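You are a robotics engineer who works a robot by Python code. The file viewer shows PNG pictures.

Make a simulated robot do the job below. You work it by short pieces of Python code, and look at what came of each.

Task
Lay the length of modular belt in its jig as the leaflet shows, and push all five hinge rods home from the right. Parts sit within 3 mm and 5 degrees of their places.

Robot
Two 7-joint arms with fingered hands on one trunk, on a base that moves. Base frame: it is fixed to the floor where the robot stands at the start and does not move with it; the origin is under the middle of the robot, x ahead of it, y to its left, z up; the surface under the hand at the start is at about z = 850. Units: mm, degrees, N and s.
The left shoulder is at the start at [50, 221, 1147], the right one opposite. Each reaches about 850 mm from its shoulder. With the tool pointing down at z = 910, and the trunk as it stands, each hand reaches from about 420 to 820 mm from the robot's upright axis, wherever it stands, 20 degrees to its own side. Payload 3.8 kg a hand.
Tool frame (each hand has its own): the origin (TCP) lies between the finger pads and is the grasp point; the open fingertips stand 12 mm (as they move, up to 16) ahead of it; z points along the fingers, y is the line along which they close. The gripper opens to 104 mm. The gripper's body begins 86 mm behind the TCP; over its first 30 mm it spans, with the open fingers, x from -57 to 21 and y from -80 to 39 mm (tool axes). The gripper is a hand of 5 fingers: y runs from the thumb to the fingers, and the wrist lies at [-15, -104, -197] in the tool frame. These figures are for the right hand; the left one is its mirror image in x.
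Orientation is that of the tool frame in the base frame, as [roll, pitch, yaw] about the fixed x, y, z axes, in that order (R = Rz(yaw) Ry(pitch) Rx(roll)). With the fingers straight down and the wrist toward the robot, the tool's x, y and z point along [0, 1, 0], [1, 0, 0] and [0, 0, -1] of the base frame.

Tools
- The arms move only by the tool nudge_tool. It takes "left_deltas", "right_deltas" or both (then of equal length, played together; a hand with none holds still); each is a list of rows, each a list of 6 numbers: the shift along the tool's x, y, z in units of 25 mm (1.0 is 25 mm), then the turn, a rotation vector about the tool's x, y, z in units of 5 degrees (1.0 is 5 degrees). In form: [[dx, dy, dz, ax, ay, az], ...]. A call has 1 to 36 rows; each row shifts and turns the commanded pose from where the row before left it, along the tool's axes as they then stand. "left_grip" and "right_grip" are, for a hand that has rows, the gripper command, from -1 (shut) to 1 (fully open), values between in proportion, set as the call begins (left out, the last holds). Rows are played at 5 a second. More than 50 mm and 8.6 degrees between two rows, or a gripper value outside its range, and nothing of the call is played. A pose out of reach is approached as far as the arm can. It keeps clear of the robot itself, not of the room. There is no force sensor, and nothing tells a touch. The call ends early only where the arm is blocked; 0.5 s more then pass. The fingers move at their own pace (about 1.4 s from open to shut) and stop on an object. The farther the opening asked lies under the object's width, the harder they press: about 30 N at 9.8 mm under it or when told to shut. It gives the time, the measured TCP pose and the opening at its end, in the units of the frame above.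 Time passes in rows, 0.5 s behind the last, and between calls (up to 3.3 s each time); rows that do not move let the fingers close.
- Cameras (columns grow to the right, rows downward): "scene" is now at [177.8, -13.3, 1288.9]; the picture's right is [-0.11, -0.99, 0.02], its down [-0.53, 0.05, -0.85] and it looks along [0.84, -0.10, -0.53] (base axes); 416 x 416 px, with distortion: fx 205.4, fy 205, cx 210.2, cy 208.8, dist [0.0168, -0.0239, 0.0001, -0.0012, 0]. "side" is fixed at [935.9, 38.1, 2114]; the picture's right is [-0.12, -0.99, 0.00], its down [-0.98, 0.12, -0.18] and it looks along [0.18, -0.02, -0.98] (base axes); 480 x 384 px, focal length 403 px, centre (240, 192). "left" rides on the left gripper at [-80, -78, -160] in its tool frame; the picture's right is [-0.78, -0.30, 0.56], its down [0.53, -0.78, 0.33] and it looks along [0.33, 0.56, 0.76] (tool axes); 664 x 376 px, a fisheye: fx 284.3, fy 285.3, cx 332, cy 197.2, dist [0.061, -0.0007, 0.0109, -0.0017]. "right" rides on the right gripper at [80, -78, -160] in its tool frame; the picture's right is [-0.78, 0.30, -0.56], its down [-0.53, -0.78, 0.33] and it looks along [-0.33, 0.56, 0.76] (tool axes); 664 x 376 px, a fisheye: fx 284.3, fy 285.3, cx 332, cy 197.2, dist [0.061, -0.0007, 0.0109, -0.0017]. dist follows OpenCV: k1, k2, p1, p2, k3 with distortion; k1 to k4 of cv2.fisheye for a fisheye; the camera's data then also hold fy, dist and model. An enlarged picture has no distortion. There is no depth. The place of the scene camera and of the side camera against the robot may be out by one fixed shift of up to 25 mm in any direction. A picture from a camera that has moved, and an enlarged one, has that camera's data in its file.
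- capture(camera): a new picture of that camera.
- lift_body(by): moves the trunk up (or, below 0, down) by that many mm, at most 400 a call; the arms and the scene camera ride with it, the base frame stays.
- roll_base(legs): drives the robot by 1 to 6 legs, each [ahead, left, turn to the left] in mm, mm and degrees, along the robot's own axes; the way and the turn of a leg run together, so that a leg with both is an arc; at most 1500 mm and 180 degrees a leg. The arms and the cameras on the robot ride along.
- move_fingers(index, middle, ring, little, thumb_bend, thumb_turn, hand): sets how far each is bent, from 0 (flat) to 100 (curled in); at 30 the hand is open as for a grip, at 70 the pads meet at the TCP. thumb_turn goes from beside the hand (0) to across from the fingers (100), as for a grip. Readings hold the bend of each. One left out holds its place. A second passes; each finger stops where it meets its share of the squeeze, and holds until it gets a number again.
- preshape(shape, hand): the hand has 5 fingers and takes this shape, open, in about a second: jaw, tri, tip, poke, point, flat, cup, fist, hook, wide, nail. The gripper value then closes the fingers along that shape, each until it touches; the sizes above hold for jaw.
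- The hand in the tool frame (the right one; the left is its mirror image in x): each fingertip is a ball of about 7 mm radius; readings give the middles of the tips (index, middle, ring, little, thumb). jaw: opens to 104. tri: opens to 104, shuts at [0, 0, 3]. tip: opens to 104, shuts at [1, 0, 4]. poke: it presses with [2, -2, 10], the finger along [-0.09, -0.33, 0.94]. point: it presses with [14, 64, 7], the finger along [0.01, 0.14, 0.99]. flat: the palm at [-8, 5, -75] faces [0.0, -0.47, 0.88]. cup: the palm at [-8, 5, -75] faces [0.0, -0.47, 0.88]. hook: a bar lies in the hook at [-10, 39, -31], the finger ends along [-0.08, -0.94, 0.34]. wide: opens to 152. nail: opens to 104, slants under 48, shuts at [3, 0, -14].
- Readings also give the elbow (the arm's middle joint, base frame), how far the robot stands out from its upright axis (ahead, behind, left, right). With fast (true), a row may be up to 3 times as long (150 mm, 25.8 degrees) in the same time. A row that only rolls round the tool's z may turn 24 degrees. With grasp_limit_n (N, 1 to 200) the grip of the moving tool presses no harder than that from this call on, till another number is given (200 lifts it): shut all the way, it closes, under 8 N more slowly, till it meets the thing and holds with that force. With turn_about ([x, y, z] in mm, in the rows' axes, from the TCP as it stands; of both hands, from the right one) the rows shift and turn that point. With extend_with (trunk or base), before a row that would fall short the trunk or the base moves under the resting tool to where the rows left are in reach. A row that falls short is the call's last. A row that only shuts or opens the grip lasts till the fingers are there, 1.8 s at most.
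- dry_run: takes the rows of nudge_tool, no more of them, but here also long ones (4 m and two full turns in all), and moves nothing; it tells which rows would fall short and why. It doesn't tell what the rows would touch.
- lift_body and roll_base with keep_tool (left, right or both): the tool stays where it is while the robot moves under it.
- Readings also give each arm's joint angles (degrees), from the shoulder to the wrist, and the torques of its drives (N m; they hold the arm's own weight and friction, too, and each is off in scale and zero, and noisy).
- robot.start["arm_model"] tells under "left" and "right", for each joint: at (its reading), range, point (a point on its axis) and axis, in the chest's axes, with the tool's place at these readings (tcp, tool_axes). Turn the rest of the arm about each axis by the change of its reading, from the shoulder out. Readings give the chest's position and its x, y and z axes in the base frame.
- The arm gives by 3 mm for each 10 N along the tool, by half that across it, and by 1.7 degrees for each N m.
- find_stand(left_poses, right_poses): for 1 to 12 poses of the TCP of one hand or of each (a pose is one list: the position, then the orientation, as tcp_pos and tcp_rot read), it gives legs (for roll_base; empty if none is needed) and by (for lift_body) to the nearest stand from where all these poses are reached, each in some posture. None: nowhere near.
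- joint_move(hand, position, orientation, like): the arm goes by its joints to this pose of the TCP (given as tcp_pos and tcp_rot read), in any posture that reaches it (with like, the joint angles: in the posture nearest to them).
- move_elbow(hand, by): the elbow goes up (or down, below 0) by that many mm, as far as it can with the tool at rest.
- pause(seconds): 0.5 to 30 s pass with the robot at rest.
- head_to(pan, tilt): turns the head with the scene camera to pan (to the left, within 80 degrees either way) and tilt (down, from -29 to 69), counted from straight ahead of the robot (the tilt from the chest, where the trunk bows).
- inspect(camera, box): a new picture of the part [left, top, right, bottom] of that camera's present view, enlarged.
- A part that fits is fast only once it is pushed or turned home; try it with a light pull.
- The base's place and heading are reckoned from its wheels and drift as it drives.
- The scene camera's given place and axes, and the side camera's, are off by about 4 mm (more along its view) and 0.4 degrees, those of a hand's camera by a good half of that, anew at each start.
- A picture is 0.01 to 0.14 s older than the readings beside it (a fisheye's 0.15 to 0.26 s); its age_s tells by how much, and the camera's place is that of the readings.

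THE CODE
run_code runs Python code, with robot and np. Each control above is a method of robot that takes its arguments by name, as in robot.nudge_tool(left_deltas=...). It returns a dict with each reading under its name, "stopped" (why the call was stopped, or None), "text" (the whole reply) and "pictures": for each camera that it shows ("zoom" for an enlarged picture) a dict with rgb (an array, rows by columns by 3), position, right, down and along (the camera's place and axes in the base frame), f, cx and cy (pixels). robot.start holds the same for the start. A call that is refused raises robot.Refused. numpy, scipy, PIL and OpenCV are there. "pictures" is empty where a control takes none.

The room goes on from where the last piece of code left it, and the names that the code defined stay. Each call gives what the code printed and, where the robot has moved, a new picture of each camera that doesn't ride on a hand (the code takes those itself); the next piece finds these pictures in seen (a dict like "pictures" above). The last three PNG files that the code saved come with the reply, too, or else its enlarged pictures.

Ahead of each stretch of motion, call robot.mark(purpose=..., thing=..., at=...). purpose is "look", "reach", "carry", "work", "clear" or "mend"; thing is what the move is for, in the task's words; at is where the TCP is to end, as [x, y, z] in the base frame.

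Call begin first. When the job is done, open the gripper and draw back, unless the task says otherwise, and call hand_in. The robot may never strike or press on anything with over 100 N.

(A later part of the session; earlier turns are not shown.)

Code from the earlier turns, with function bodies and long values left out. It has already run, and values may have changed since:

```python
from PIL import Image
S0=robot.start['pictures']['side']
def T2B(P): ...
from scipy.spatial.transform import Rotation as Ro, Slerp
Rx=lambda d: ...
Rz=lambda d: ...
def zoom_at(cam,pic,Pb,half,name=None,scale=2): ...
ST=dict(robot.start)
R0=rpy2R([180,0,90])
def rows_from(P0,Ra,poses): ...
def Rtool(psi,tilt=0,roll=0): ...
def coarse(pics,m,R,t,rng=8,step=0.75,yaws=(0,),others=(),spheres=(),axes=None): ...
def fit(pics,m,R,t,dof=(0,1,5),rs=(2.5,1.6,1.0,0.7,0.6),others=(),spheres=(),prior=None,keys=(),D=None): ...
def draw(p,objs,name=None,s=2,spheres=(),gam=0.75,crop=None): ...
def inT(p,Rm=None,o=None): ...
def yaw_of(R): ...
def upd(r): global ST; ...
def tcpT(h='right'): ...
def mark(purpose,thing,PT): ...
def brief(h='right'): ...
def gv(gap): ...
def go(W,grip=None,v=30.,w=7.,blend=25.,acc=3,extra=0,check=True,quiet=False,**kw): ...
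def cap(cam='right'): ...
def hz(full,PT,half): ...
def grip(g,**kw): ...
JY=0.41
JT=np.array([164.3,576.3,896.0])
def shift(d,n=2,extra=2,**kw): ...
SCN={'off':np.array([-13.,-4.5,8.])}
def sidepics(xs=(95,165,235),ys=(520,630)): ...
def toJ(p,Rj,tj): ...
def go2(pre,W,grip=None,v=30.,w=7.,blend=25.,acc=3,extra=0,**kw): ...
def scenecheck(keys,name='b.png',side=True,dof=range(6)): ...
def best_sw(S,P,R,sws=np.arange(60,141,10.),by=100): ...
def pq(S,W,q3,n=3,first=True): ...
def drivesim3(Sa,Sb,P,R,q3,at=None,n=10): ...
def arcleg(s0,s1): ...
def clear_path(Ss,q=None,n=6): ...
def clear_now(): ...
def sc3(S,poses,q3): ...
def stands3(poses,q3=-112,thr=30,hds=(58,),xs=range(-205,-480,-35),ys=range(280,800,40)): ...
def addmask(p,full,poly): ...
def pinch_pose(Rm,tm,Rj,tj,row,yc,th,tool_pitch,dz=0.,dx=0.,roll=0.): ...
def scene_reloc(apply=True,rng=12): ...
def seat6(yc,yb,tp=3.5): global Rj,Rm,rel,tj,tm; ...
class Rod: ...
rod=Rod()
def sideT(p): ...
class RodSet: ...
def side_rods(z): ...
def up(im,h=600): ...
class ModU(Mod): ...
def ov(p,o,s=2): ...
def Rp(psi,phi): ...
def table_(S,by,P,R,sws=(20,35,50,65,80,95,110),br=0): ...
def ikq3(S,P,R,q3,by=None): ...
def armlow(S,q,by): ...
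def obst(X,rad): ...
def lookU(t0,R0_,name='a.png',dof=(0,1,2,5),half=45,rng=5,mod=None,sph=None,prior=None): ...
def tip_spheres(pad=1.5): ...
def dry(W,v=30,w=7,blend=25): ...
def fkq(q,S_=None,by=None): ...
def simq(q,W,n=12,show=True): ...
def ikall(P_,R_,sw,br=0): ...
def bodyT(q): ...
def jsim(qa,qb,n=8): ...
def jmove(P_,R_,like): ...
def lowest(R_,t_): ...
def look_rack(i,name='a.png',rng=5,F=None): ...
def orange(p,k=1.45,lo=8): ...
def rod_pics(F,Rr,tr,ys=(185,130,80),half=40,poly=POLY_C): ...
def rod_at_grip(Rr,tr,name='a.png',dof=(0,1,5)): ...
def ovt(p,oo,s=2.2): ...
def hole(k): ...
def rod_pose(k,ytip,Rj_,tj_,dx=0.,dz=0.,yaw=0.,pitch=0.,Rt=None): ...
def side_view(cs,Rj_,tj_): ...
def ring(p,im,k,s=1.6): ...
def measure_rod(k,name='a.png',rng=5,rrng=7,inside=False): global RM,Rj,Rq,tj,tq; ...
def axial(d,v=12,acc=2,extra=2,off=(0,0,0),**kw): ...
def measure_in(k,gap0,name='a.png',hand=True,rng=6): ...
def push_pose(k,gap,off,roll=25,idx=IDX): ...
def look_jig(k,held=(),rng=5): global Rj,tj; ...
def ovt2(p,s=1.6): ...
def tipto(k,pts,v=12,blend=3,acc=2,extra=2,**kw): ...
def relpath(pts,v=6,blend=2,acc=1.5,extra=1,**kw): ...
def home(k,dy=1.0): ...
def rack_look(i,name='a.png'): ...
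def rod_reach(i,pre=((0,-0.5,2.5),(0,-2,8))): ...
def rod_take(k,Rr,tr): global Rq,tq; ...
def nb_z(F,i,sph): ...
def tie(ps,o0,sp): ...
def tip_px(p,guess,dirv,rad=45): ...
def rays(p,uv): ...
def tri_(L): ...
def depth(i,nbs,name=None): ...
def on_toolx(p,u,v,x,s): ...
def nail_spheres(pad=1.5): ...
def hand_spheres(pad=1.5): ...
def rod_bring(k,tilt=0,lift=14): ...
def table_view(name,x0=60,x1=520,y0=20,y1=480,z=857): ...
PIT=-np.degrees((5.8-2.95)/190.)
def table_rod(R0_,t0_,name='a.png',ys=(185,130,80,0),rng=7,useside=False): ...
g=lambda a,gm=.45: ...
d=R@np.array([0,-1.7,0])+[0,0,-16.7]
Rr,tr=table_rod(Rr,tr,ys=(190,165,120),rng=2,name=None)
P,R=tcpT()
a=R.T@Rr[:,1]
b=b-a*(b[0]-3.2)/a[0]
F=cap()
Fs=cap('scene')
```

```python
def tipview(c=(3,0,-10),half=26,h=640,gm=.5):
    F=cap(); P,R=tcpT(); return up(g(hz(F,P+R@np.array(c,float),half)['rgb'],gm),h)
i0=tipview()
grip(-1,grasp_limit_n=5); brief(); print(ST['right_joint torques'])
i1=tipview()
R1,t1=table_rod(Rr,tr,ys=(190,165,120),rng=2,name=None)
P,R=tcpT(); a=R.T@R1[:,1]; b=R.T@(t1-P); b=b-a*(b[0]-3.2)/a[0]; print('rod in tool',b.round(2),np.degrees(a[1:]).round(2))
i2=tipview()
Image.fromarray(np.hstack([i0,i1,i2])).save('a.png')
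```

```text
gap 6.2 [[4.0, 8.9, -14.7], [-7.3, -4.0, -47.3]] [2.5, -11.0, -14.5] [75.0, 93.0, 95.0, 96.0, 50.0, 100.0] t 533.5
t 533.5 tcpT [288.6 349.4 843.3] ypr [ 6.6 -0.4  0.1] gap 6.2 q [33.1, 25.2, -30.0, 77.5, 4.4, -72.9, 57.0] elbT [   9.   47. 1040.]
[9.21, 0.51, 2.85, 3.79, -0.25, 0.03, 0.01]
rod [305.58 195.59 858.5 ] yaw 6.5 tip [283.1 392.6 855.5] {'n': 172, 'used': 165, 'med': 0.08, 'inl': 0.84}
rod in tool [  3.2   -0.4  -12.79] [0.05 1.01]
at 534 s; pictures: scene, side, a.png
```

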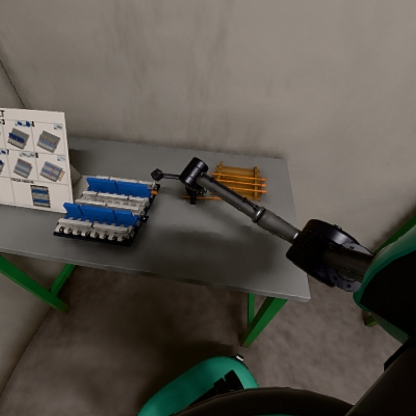

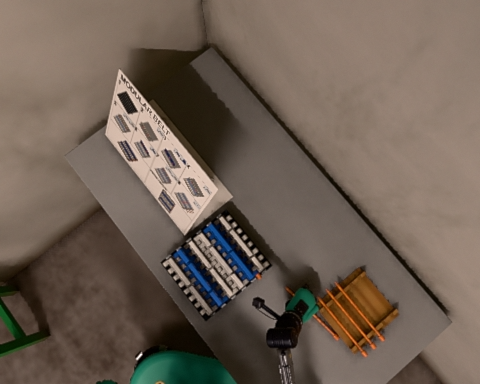

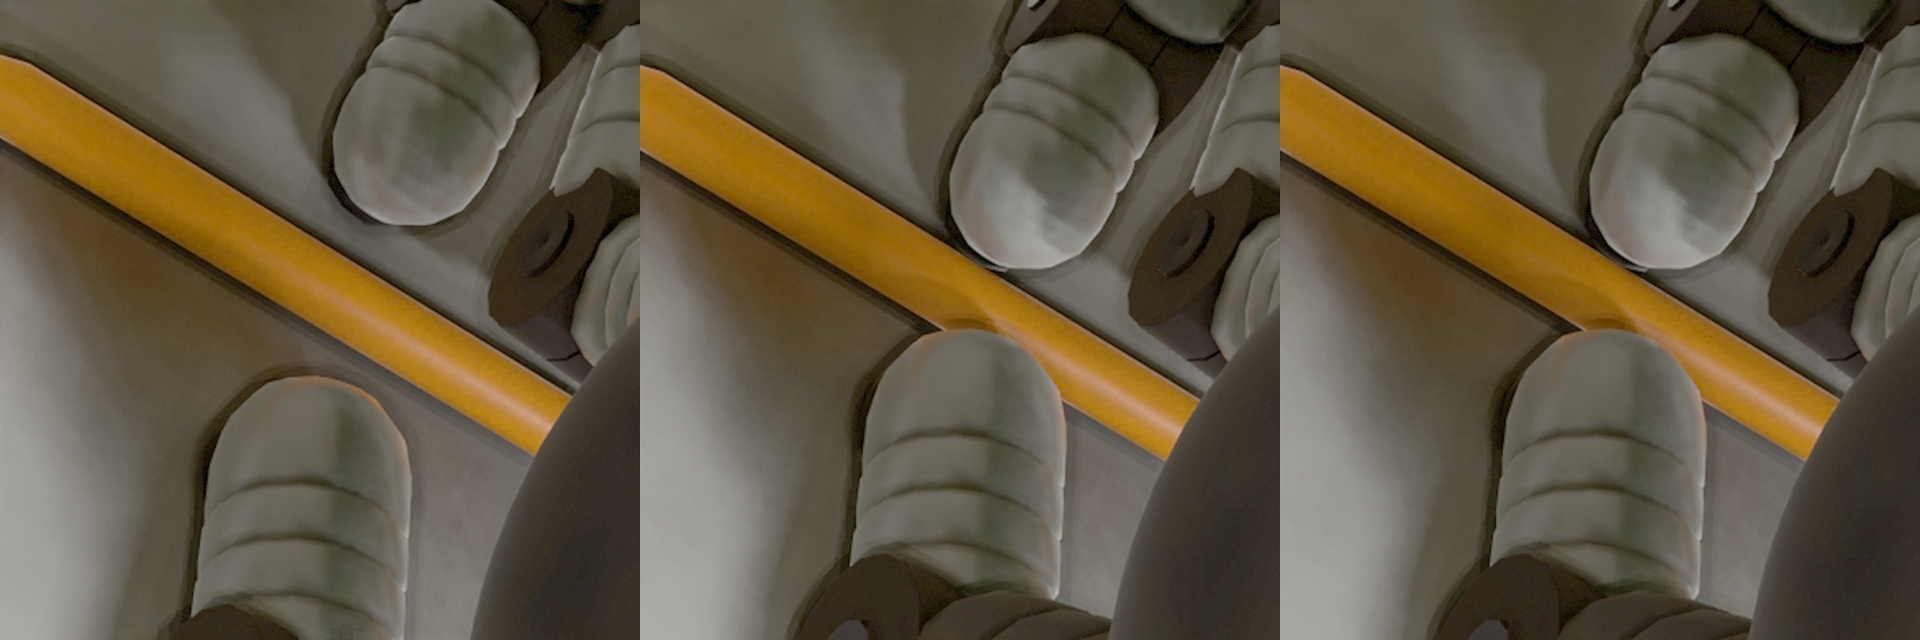

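```python
P,R=tcpT(); h4=JT+Rz(JY)@hole(4); print(h4)
Rt=Rtool(0.4); Pd=np.array([h4[0]+0.9,404.,P[2]+3.6])
mark('mend','hinge rod that fell on the table',Pd)
go([(P+[0,0,3.6],R),(Pd,Rt)],v=14,w=3,blend=2.5,acc=2,extra=1)
print(ST['right_fingertips'],ST['right_joint torques'])
i1=tipview()
P,R=tcpT(); R0r=Rz(0.4)@Rx(-0.2); t0=P+R@[3.2,-.4,0]-R0r@[0,158,0]; t0[2]=858.5
R1,t1=table_rod(R0r,t0,ys=(190,165,120,60),rng=4,name='b.png')
P,R=tcpT(); a=R.T@R1[:,1]; b=R.T@(t1-P); b=b-a*(b[0]-3.2)/a[0]; print('rod in tool',b.round(2),np.degrees(a[1:]).round(2))
Image.fromarray(np.hstack([i2,i1,tipview()])).save('a.png')
```

```text
[203.11 477.08 903.1 ]
t 535.9 tcpT [202.5 404.1 846.8] ypr [0.4 0.3 0.1] gap 0.9 q [32.2, 16.4, -35.6, 82.5, -4.8, -85.5, 69.5] elbT [ -20.   80. 1021.]
[[4.8, 5.2, -14.0], [-8.0, -2.1, -57.4], [-25.6, -4.4, -63.8], [-36.8, -5.9, -70.1], [2.5, -9.8, -16.2]] [11.24, -2.31, 3.03, 4.73, -0.98, 0.02, 0.06]
rod [205.59 249.54 858.5 ] yaw 2.18 tip [198.  447.7 857.8] {'n': 149, 'used': 145, 'med': 0.094, 'inl': 0.92}
rod in tool [  3.2   -2.94 -11.12] [-1.81  0.32]
at 536 s; pictures: scene, side, b.png, a.png
```

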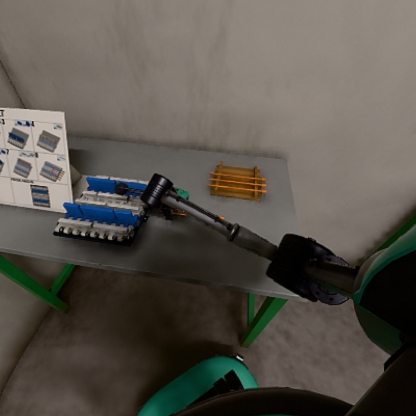

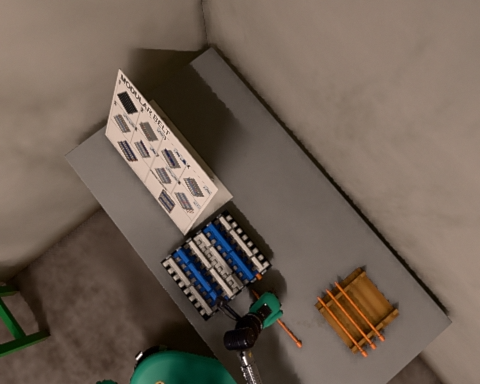

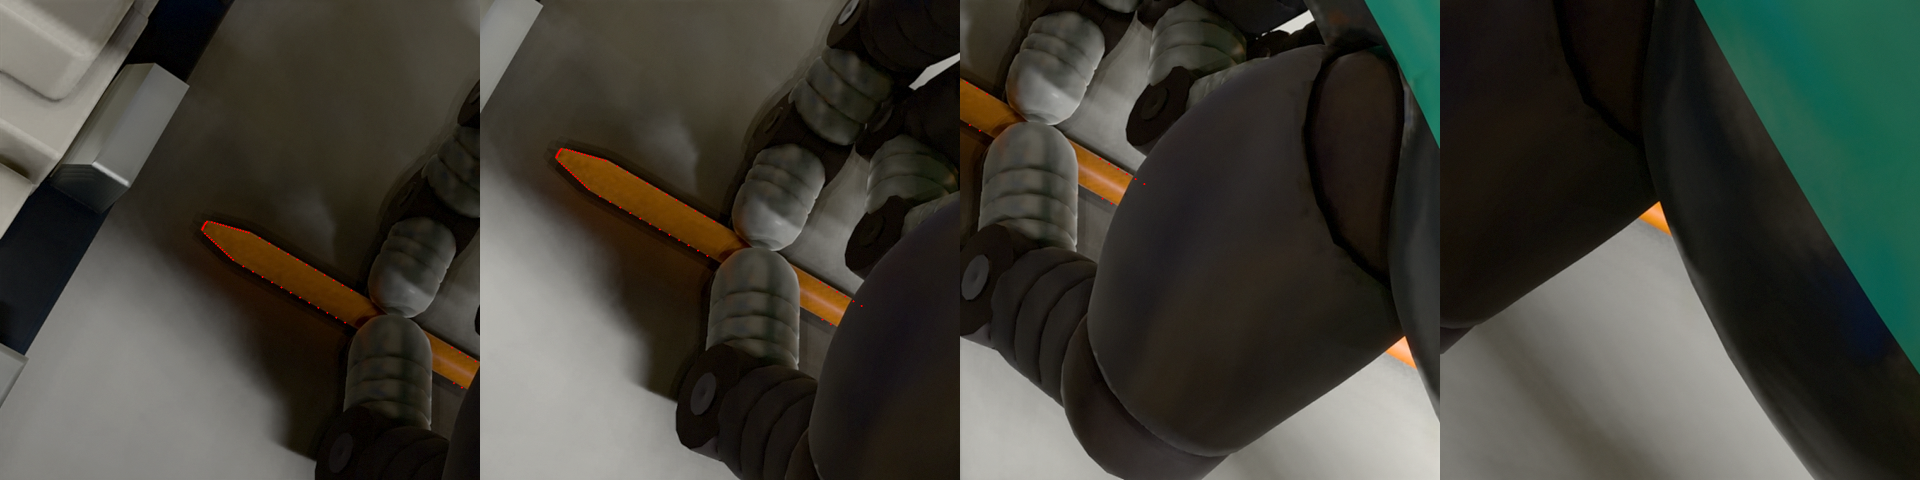

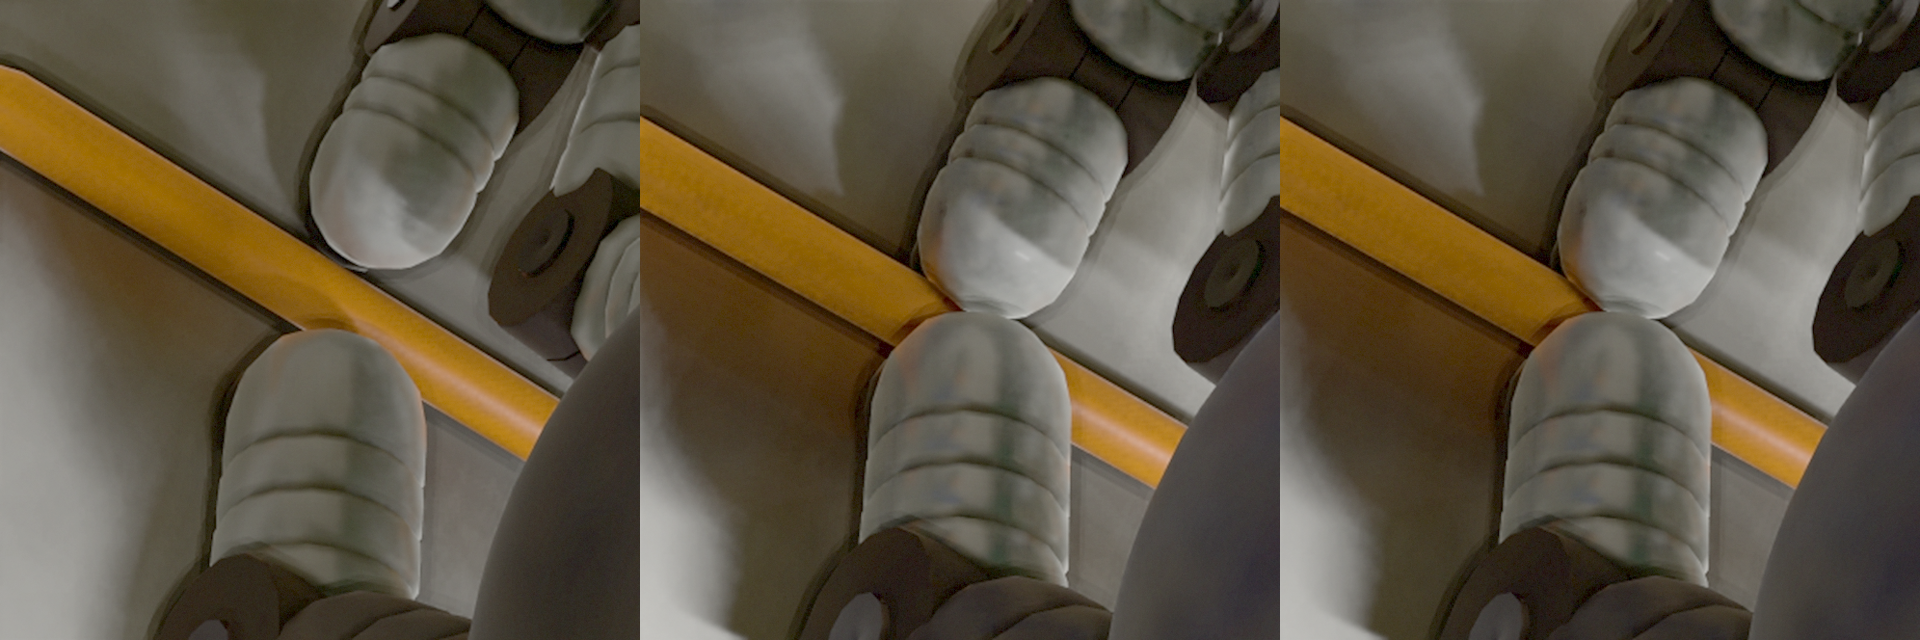

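```python
print(PIT)
R0r=Rz(1.5)@Rx(-0.85); t0=np.array([205.,249.5,858.5])
pts=[t0+R0r@[0,y,0] for y in (0,50)]
sv=[orange(sideT(inT(zoom_at('side',S0,T2B(p),32))),lo=15) for p in pts]
sph=hand_spheres(2.5); F=cap()
po=[orange(hz(F,t0+R0r@[0,y,0],42)) for y in (190,130,50)]
Fs=cap('scene'); o=SCN['off']; qs=[orange(hz(Fs,p+o,55),lo=12) for p in pts]
for q in qs: q['position']=q['position']-o
for tag,pp in (('hand+side',po+sv),('hand+scene',po+qs),('all',po+sv+qs)):
    R1,t1=coarse(pp,rod,R0r,t0,rng=5,step=.7,yaws=np.arange(-2,2.1,.7),spheres=sph,axes=np.array([[1.,0,0],[0,.7,0]]))
    R1,t1,info=fit(pp,rod,R1,t1,dof=(0,1,5),rs=(3,2,1.4,1,.7),spheres=sph,prior=(.02,.02,.02,.02,.02,.02)); print(tag,t1.round(2),round(yaw_of(R1),2),(t1+R1@[0,198.3,0]).round(1),info)
Image.fromarray(np.hstack([up(draw(p,[(rod,R1,t1)],None,1.3,spheres=sph),450) for p in (po[0],po[2],sv[0],qs[0])])).save('a.png')
Rr,tr=R1,t1
```

```text
-0.8594366926962347
hand+side [209.8  250.27 858.5 ] 3.19 [198.8 448.2 855.6] {'n': 347, 'used': 327, 'med': 0.298, 'inl': 0.52}
hand+scene [206.81 249.12 858.5 ] 2.24 [199.1 447.2 855.6] {'n': 432, 'used': 182, 'med': 0.15, 'inl': 0.3}
all [209.81 250.15 858.5 ] 3.19 [198.8 448.1 855.6] {'n': 687, 'used': 397, 'med': 0.3, 'inl': 0.33}
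at 536 s; pictures: a.png
```

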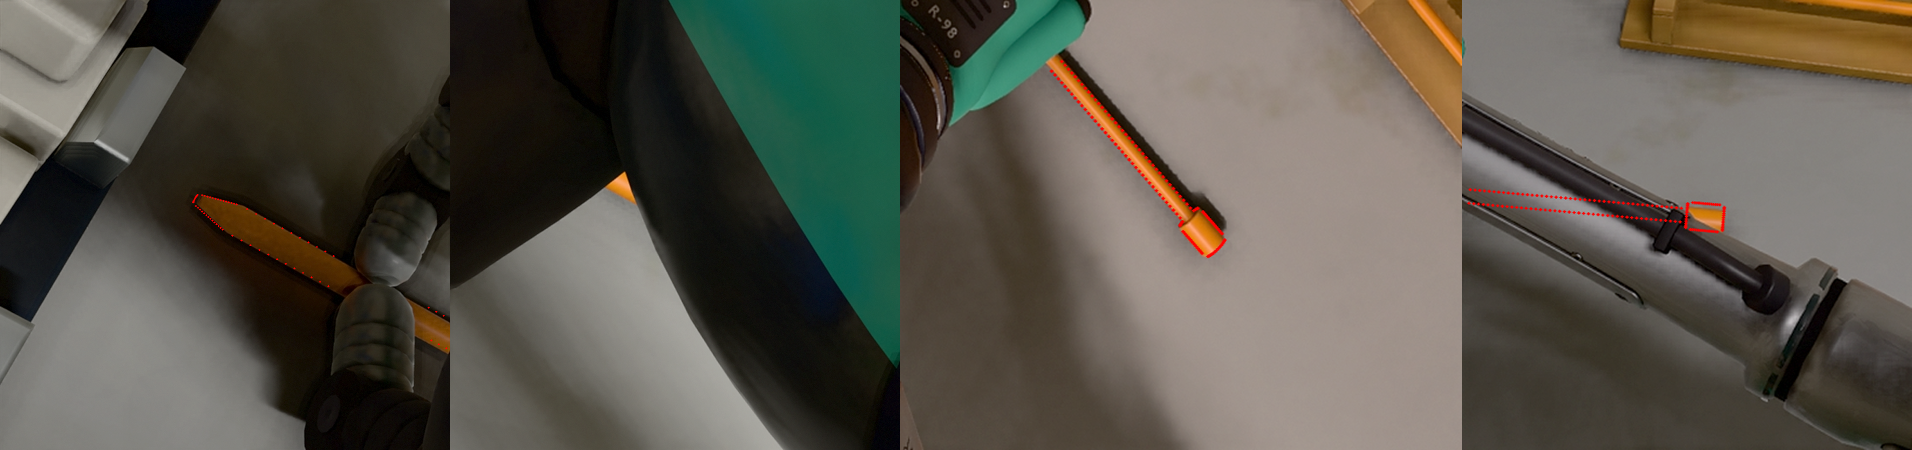

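```python
Rr,tr=Rz(2.3)@Rx(PIT),np.array([207.,249.3,858.5])
P,R=tcpT(); pt=tr+Rr@[0,72,0]; Pg=pt-R@np.array([3.2,-0.4,0]); Pg[2]=P[2]+0.5; print(Pg)
mark('mend','hinge rod that fell on the table',Pg-[0,0,4])
go2([(0,0,0),(-0.5,0,0.3)],[(Pg,R)],grip=gv(17),v=20,w=3,acc=2,extra=2)
print(ST['right_fingertips'],ST['right_joint torques'],'FK',fkq(np.array(ST['right_joint angles']))[0].round(1))
Rr,tr=table_rod(Rr,tr,ys=(190,135,85,20),rng=4,name='b.png')
def intool(Rr,tr,x=3.2):
    P,R=tcpT(); a=R.T@Rr[:,1]; b=R.T@(tr-P); s=(x-b[0])/a[0]; b=b+a*s; print('rod in tool',b.round(2),np.degrees(a[1:]).round(2),'station %.1f'%s); return b,s
intool(Rr,tr)
Image.fromarray(tipview(h=800)).save('a.png')
```

```text
[204.53 318.04 847.3 ]
t 539.2 tcpT [205.6 318.7 846.8] ypr [0.3 0.4 0.1] gap 17.7 q [21.1, 29.0, -30.2, 98.4, 0.2, -86.0, 68.5] elbT [ -23.    1. 1015.]
[[3.2, 16.1, -13.5], [-8.0, -3.7, -48.0], [-24.5, -7.0, -56.2], [-37.1, -7.9, -62.5], [3.1, -17.1, -15.6]] [9.31, 0.97, 3.97, 4.67, -0.83, 0.04, 0.02] FK [206.6 318.6 846.6]
rod [206.28 249.12 858.5 ] yaw 2.44 tip [197.8 447.2 855.5] {'n': 272, 'used': 266, 'med': 0.153, 'inl': 0.98}
rod in tool [  3.2   -2.52 -10.61] [-2.14  0.98] station 72.8
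at 539 s; pictures: scene, side, b.png, a.png
```

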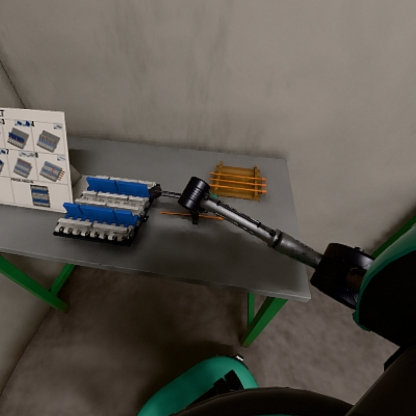

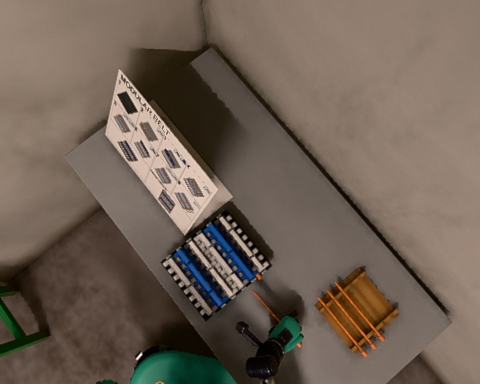

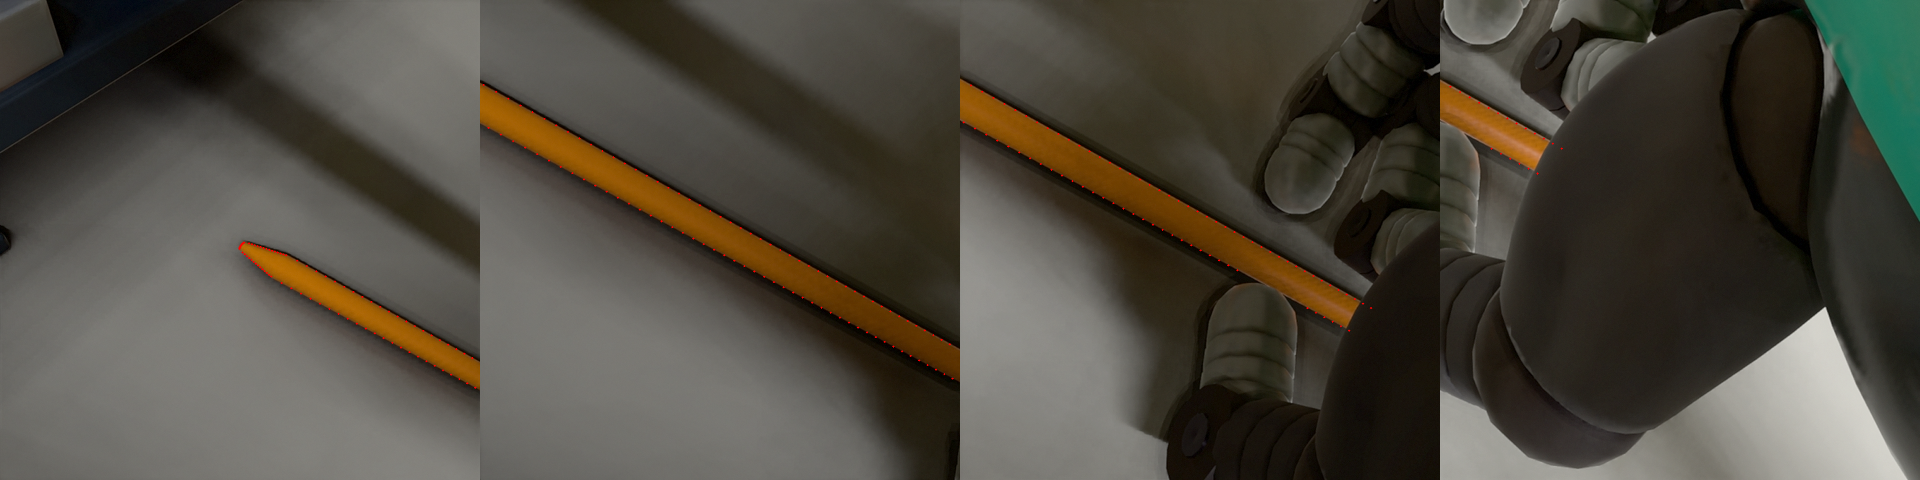

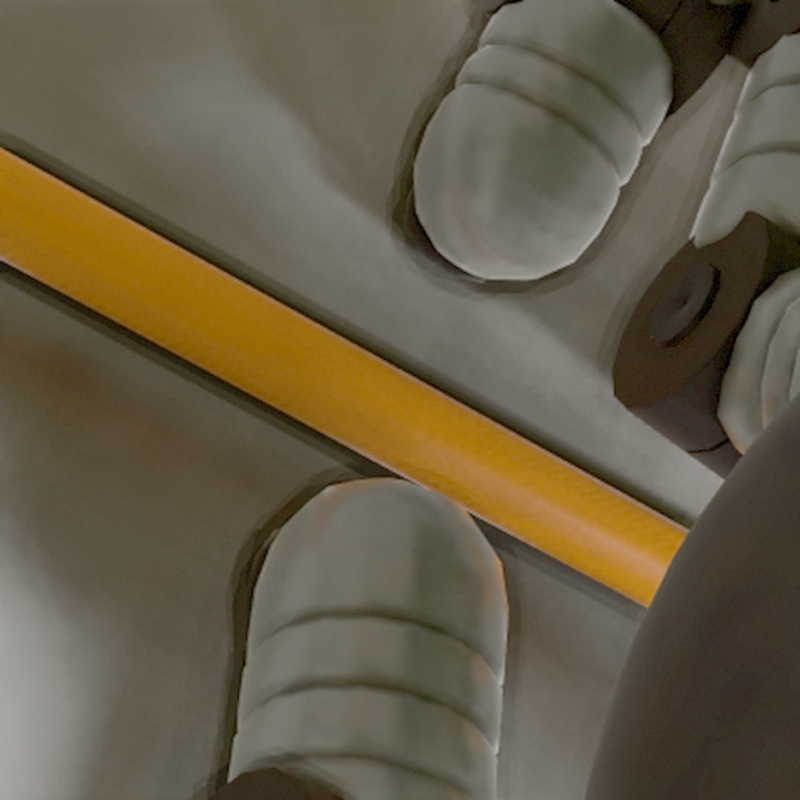

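```python
P,R=tcpT(); dl=R@np.array([-0.5,-1.9,0])
go2([dl+[0,0,-1.2],dl+[0,0,-3.0]],[(P+dl+[0,0,-4.0],R)],v=6,acc=1,extra=0) if False else None
ps=[(P+dl+[0,0,-1.2],R),(P+dl+[0,0,-3.0],R),(P+dl+[0,0,-4.0],R)]
upd(robot.nudge_tool(right_deltas=rows_from(P,R,ps)+[[0.]*6])); brief()
print(ST['right_fingertips'],ST['right_joint torques'],'FK',fkq(np.array(ST['right_joint angles']))[0].round(1))
Rr,tr=table_rod(Rr,tr,ys=(190,135,85),rng=3,name=None); b,s=intool(Rr,tr)
i0=tipview()
Image.fromarray(i0).save('a.png')
```

```text
t 540.1 tcpT [204.  319.2 844.4] ypr [0.4 0.3 0.2] gap 17.6 q [20.7, 28.9, -30.4, 98.3, -0.1, -85.6, 68.8] elbT [ -24.   -2. 1017.]
[[3.2, 16.1, -13.5], [-8.0, -3.7, -48.0], [-24.5, -7.0, -56.2], [-37.1, -7.9, -62.5], [3.1, -17.1, -15.6]] [8.39, 0.74, 3.48, 4.57, -0.7, 0.07, 0.04] FK [204.3 318.5 842.7]
rod [206.94 250.09 858.5 ] yaw 2.55 tip [198.1 448.2 855.5] {'n': 258, 'used': 256, 'med': 0.126, 'inl': 0.99}
rod in tool [  3.2   -0.28 -13.03] [-2.19  1.12] station 72.3
at 540 s; pictures: scene, side, a.png
```

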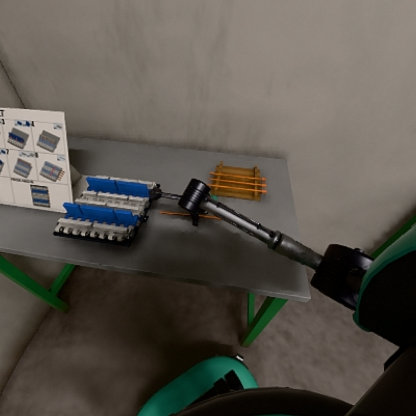

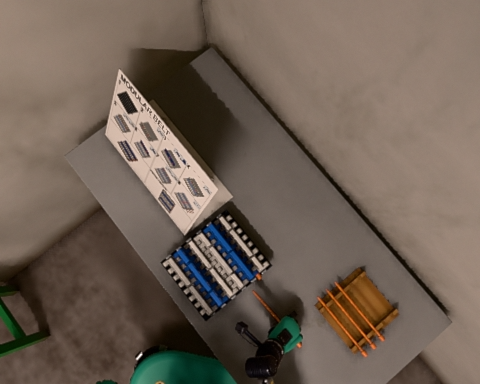

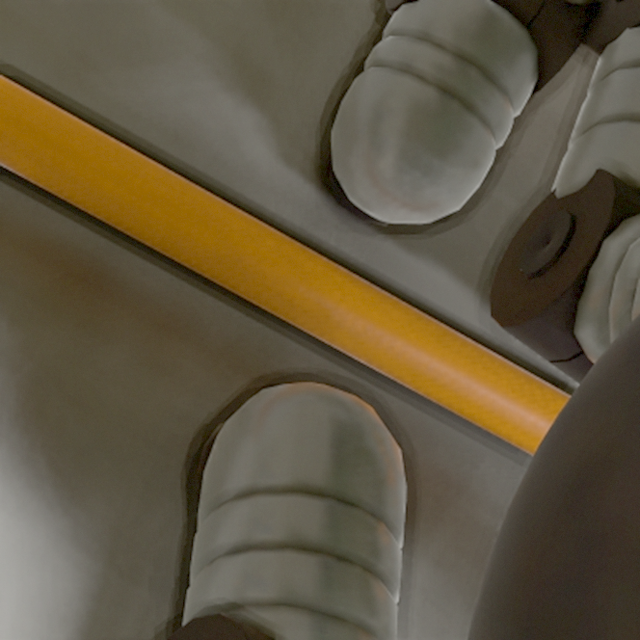

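```python
grip(-1,grasp_limit_n=5); brief(); print(ST['right_joint torques'],'FK',fkq(np.array(ST['right_joint angles']))[0].round(1))
i1=tipview()
R1,t1=table_rod(Rr,tr,ys=(190,135,85),rng=2,name=None); intool(R1,t1)
i3=tipview()
Image.fromarray(np.hstack([i0,i1,i3])).save('a.png')
```

```text
gap 2.8 [[4.4, 6.6, -14.6], [-8.5, -2.8, -47.9]] [2.6, -11.2, -15.5] [76.0, 94.0, 96.0, 97.0, 50.0, 100.0] t 541.4
t 541.4 tcpT [203.8 319.3 844. ] ypr [0.4 0.3 0.2] gap 2.8 q [20.7, 28.9, -30.4, 98.3, -0.1, -85.6, 68.8] elbT [ -24.   -2. 1017.]
[8.3, 0.45, 3.53, 4.32, -0.83, 0.14, 0.05] FK [204.6 317.8 843.4]
rod [203.89 250.12 858.5 ] yaw 2.22 tip [196.2 448.3 855.5] {'n': 237, 'used': 236, 'med': 0.144, 'inl': 0.99}
rod in tool [  3.2   -2.78 -13.34] [-1.84  1.09] station 72.4
at 541 s; pictures: scene, side, a.png
```

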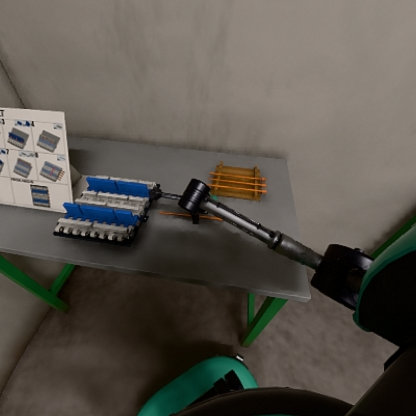

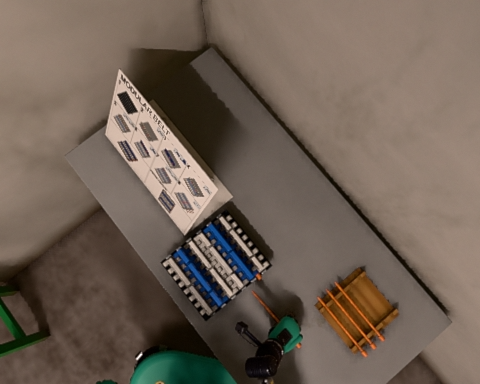

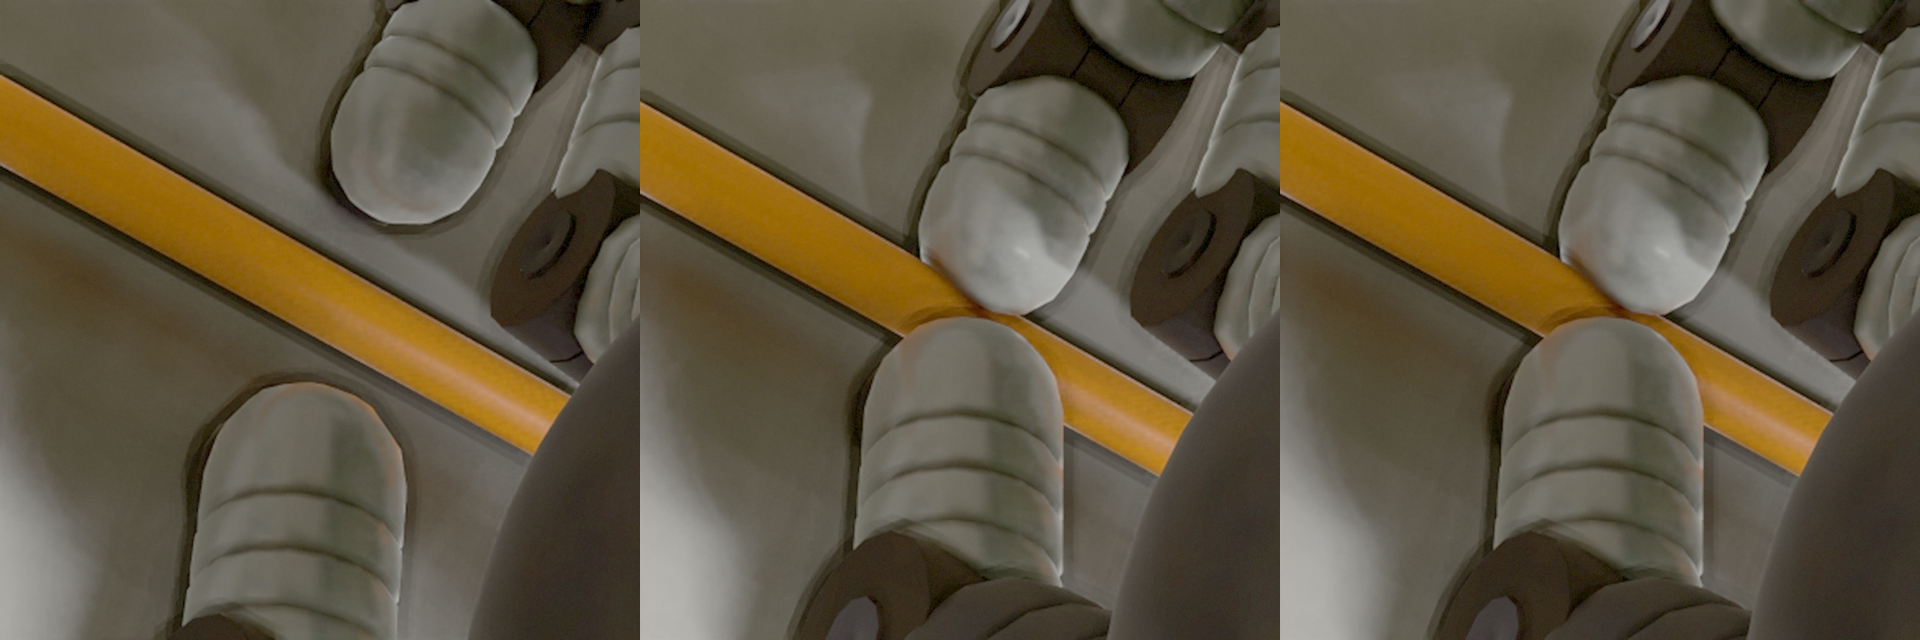

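```python
P,R=tcpT(); Rq,tq=R.T@R1,R.T@(t1-P)
Pp,Rp_=rod_pose(4,-114,Rz(JY),JT,dz=3,Rt=Rtool(0.4)); print(Pp)
mark('carry','hinge rod',Pp)
ps=[(P,R),(P+[0,0,3],R),(P+[0,0,9],R)]
upd(robot.nudge_tool(right_deltas=rows_from(P,R,ps),right_grip=-1,grasp_limit_n=2)); brief(); print(ST['right_fingertips'])
i4=tipview()
F=cap(); P,R=tcpT(); sph=hand_spheres(2.5); Rr,tr=R@Rq,R@tq+P
po=[orange(hz(F,tr+Rr@[0,y,0],42)) for y in (190,135,85)]
Fs=cap('scene'); o=SCN['off']; qs=[orange(hz(Fs,tr+Rr@[0,y,0]+o,55),lo=12) for y in (170,10)]
for q in qs: q['position']=q['position']-o
Image.fromarray(np.hstack([i3,i4])).save('a.png')
Image.fromarray(np.hstack([up(draw(p,[(rod,Rr,tr)],None,1.3,spheres=sph),480) for p in [po[0],po[2]]+qs])).save('b.png')
```

```text
[206.81 333.62 892.7 ]
t 542.5 tcpT [204.6 317.2 850.5] ypr [0.3 0.3 0.2] gap 1.2 q [20.9, 29.2, -30.0, 99.3, 0.3, -86.6, 68.3] elbT [ -23.   -3. 1017.]
[[4.4, 6.6, -14.6], [-9.0, -2.8, -52.6], [-24.9, -6.7, -61.0], [-37.4, -7.4, -65.5], [2.6, -10.1, -15.3]]
at 543 s; pictures: scene, side, a.png, b.png
```

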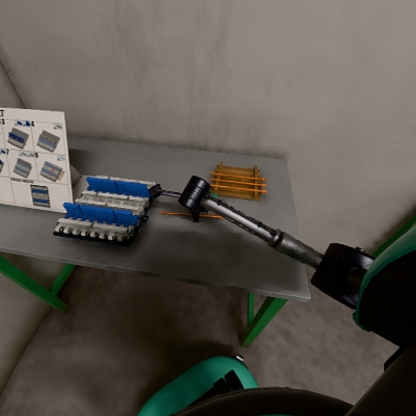

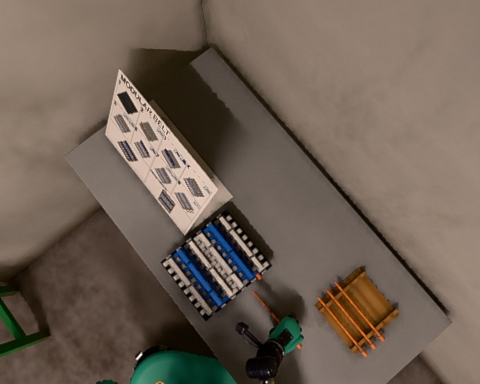

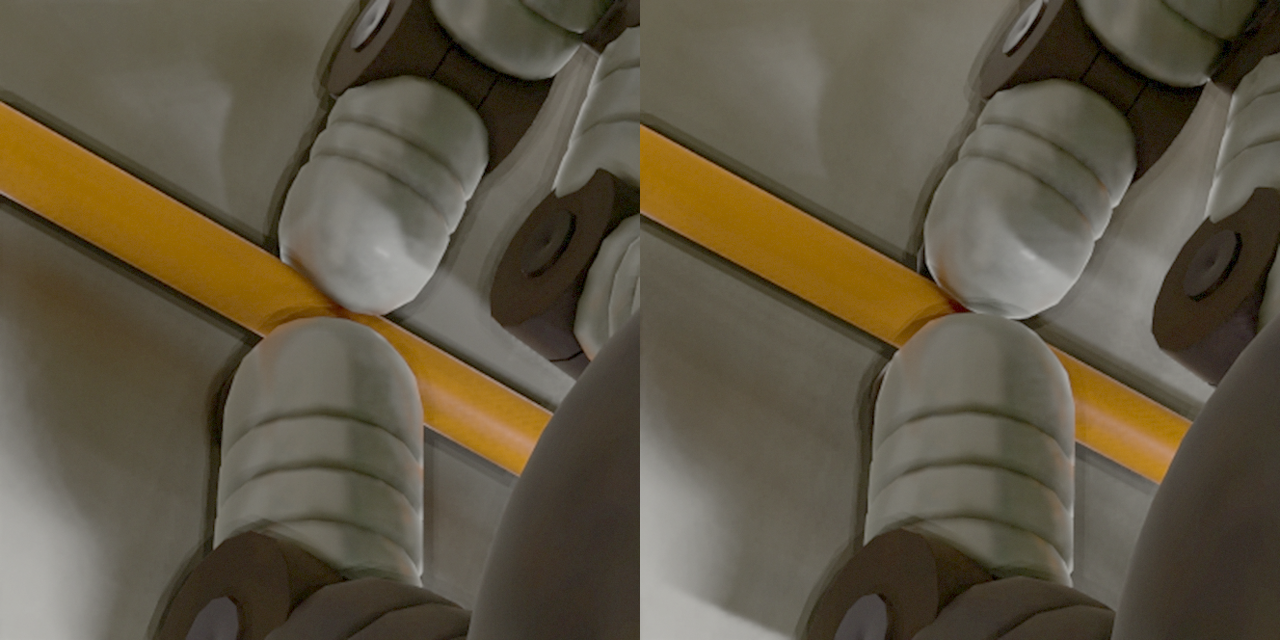

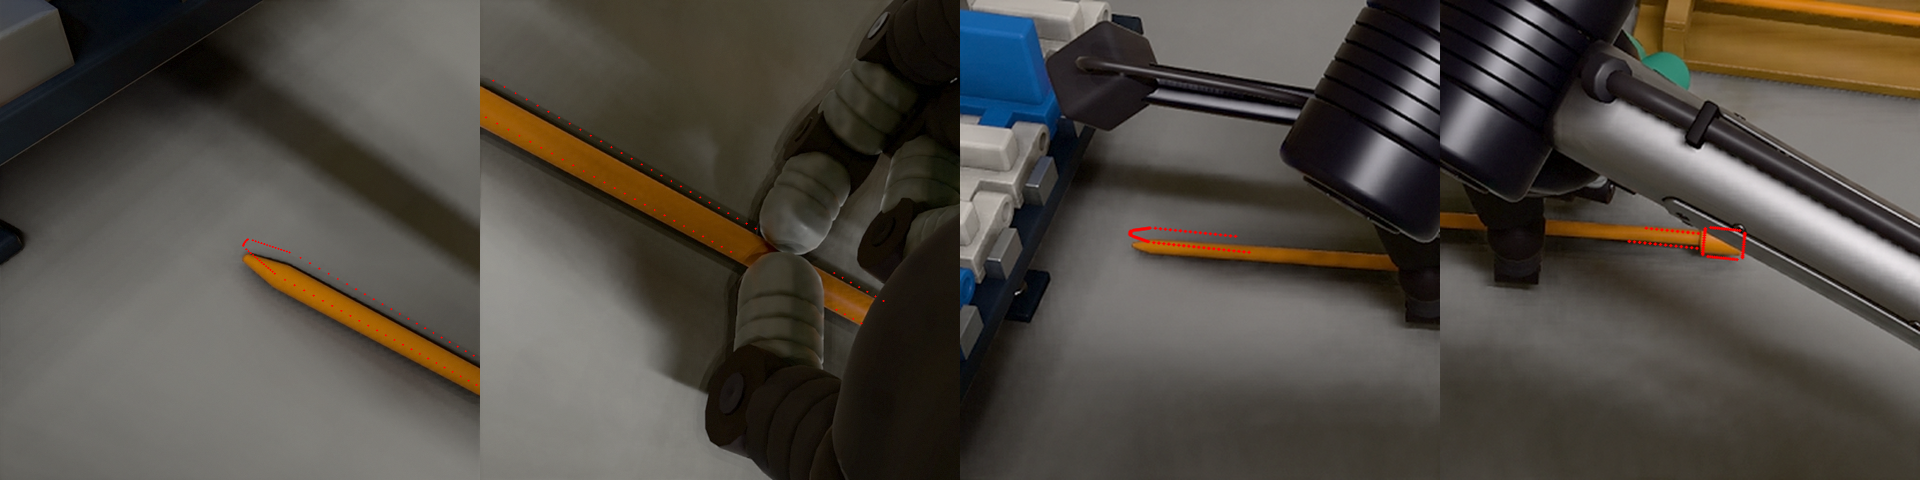

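```python
Fs=cap('scene'); o=SCN['off']; print(o)
qs=[orange(hz(Fs,tr+Rr@[0,y,0]+o,55),lo=12) for y in (170,10)]
for q in qs: q['position']=q['position']-o
sv=[orange(sideT(inT(zoom_at('side',S0,T2B(tr+Rr@[0,y,0]),32))),lo=15) for y in (175,5)]
F=cap(); po=[orange(hz(F,tr+Rr@[0,y,0],42)) for y in (190,135,85)]
for tag,pp in (('hand+side',po+sv),('hand+scene',po+qs),('scene+side',sv+qs),('all',po+sv+qs)):
    R2,t2,info=fit(pp,rod,Rr,tr-[0,0,2],dof=(0,1,2,3,5),rs=(6,4,3,2,1.4,1,.7),spheres=sph); a=R2[:,1]
    print(tag,'head',t2.round(1),'com',(t2+a*72).round(1),'tip',(t2+a*198.3).round(1),'yaw %.2f pitch %.2f'%(-np.degrees(a[0]),np.degrees(a[2])),info)
r=robot.capture(camera='right'); print(r.keys(), r.get('time_s'), r['pictures']['right'].get('age_s'))
Image.fromarray(np.hstack([i4,tipview()])).save('a.png')
```

```text
[-12.52  -4.8    8.56]
hand+side head [206.8 248.8 861. ] com [204.1 320.6 857.2] tip [199.3 446.7 850.5] yaw 2.18 pitch -3.04 {'n': 452, 'used': 443, 'med': 0.08, 'inl': 0.81}
hand+scene head [203.1 249.7 869.1] com [201.4 321.5 863.1] tip [198.3 447.3 852.6] yaw 1.39 pitch -4.77 {'n': 398, 'used': 365, 'med': 0.13, 'inl': 0.75}
scene+side head [206.9 249.1 864.7] com [204.1 320.9 860.1] tip [199.3 446.9 852. ] yaw 2.18 pitch -3.68 {'n': 362, 'used': 332, 'med': 0.163, 'inl': 0.67}
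all head [206.8 248.9 860.7] com [204.1 320.8 857.1] tip [199.3 446.8 850.7] yaw 2.19 pitch -2.88 {'n': 612, 'used': 516, 'med': 0.113, 'inl': 0.61}
dict_keys(['stopped', 'text', 'taken', 'pictures']) None 0.24
at 543 s; pictures: a.png
```

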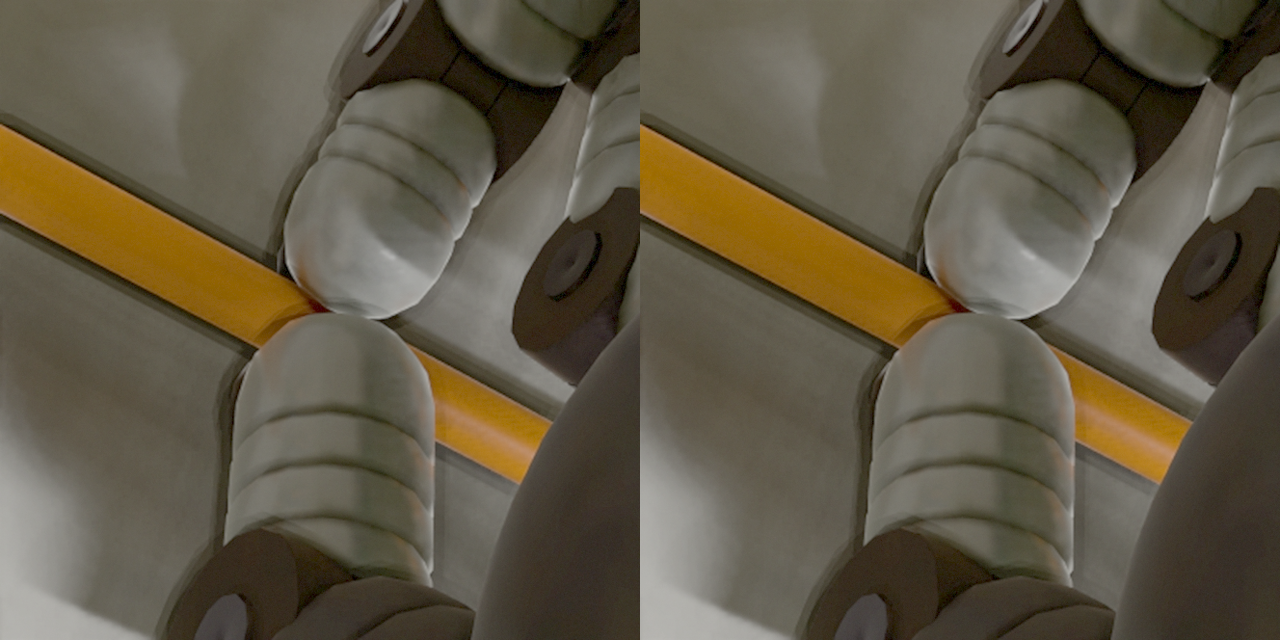

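```python
R2,t2,info=fit(sv+qs,rod,Rr,tr-[0,0,2],dof=(0,1,2,3,5),rs=(6,4,3,2,1.4,1,.7),spheres=sph)
P,R=tcpT(); Rq,tq=R.T@R2,R.T@(t2-P)
Pp,Rp_=rod_pose(4,-124,Rz(JY),JT,dz=1.5,Rt=Rtool(0.4)); print(Pp,Ro.from_matrix(Rp_@R0.T).as_euler('ZYX',degrees=True))
mark('carry','hinge rod',Pp)
go([(Pp,Rp_)],v=10,w=2,acc=1.5,extra=0); print(ST['right_fingertips'][0],ST['right_fingertips'][4])
i5=tipview(); Image.fromarray(np.hstack([i4,i5])).save('b.png')
R3,t3=measure_rod(4,rrng=8)
```

```text
[204.64 323.19 894.75] [-1.46  0.06  3.88]
t 544.2 tcpT [205.3 323.9 897. ] ypr [-1.3  0.3  3.3] gap 1.3 q [22.1, 29.1, -26.9, 104.8, 2.1, -91.7, 68.1] elbT [ -21.    2. 1017.]
[4.4, 6.6, -14.6] [2.6, -10.1, -15.3]
jig [0.63 0.07 0.45] [-0.07  0.23  0.05] 0.54 scene 0.64 [-12.5  -4.7   8.5]
  hand+scene: tip y -130.8 | at the face dx -4.15 dz -1.65 | yaw 0.46 pitch -3.78 | head gap 229.21 0.36
  side+scene: tip y -131.5 | at the face dx -1.55 dz -3.86 | yaw -1.84 pitch -6.05 | head gap 229.07 0.26
  all three : tip y -131.0 | at the face dx -3.93 dz -2.01 | yaw -0.15 pitch -4.50 | head gap 229.18 0.26
  in tool at x=0 [  0.    -5.15 -16.26] dir [-1.49  7.71] head at x -74.7 | tips [4.4, 6.6, -14.6] [-8.9, -3.6, -51.9] [2.6, -10.1, -15.3]
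at 544 s; pictures: scene, side, b.png, a.png
```

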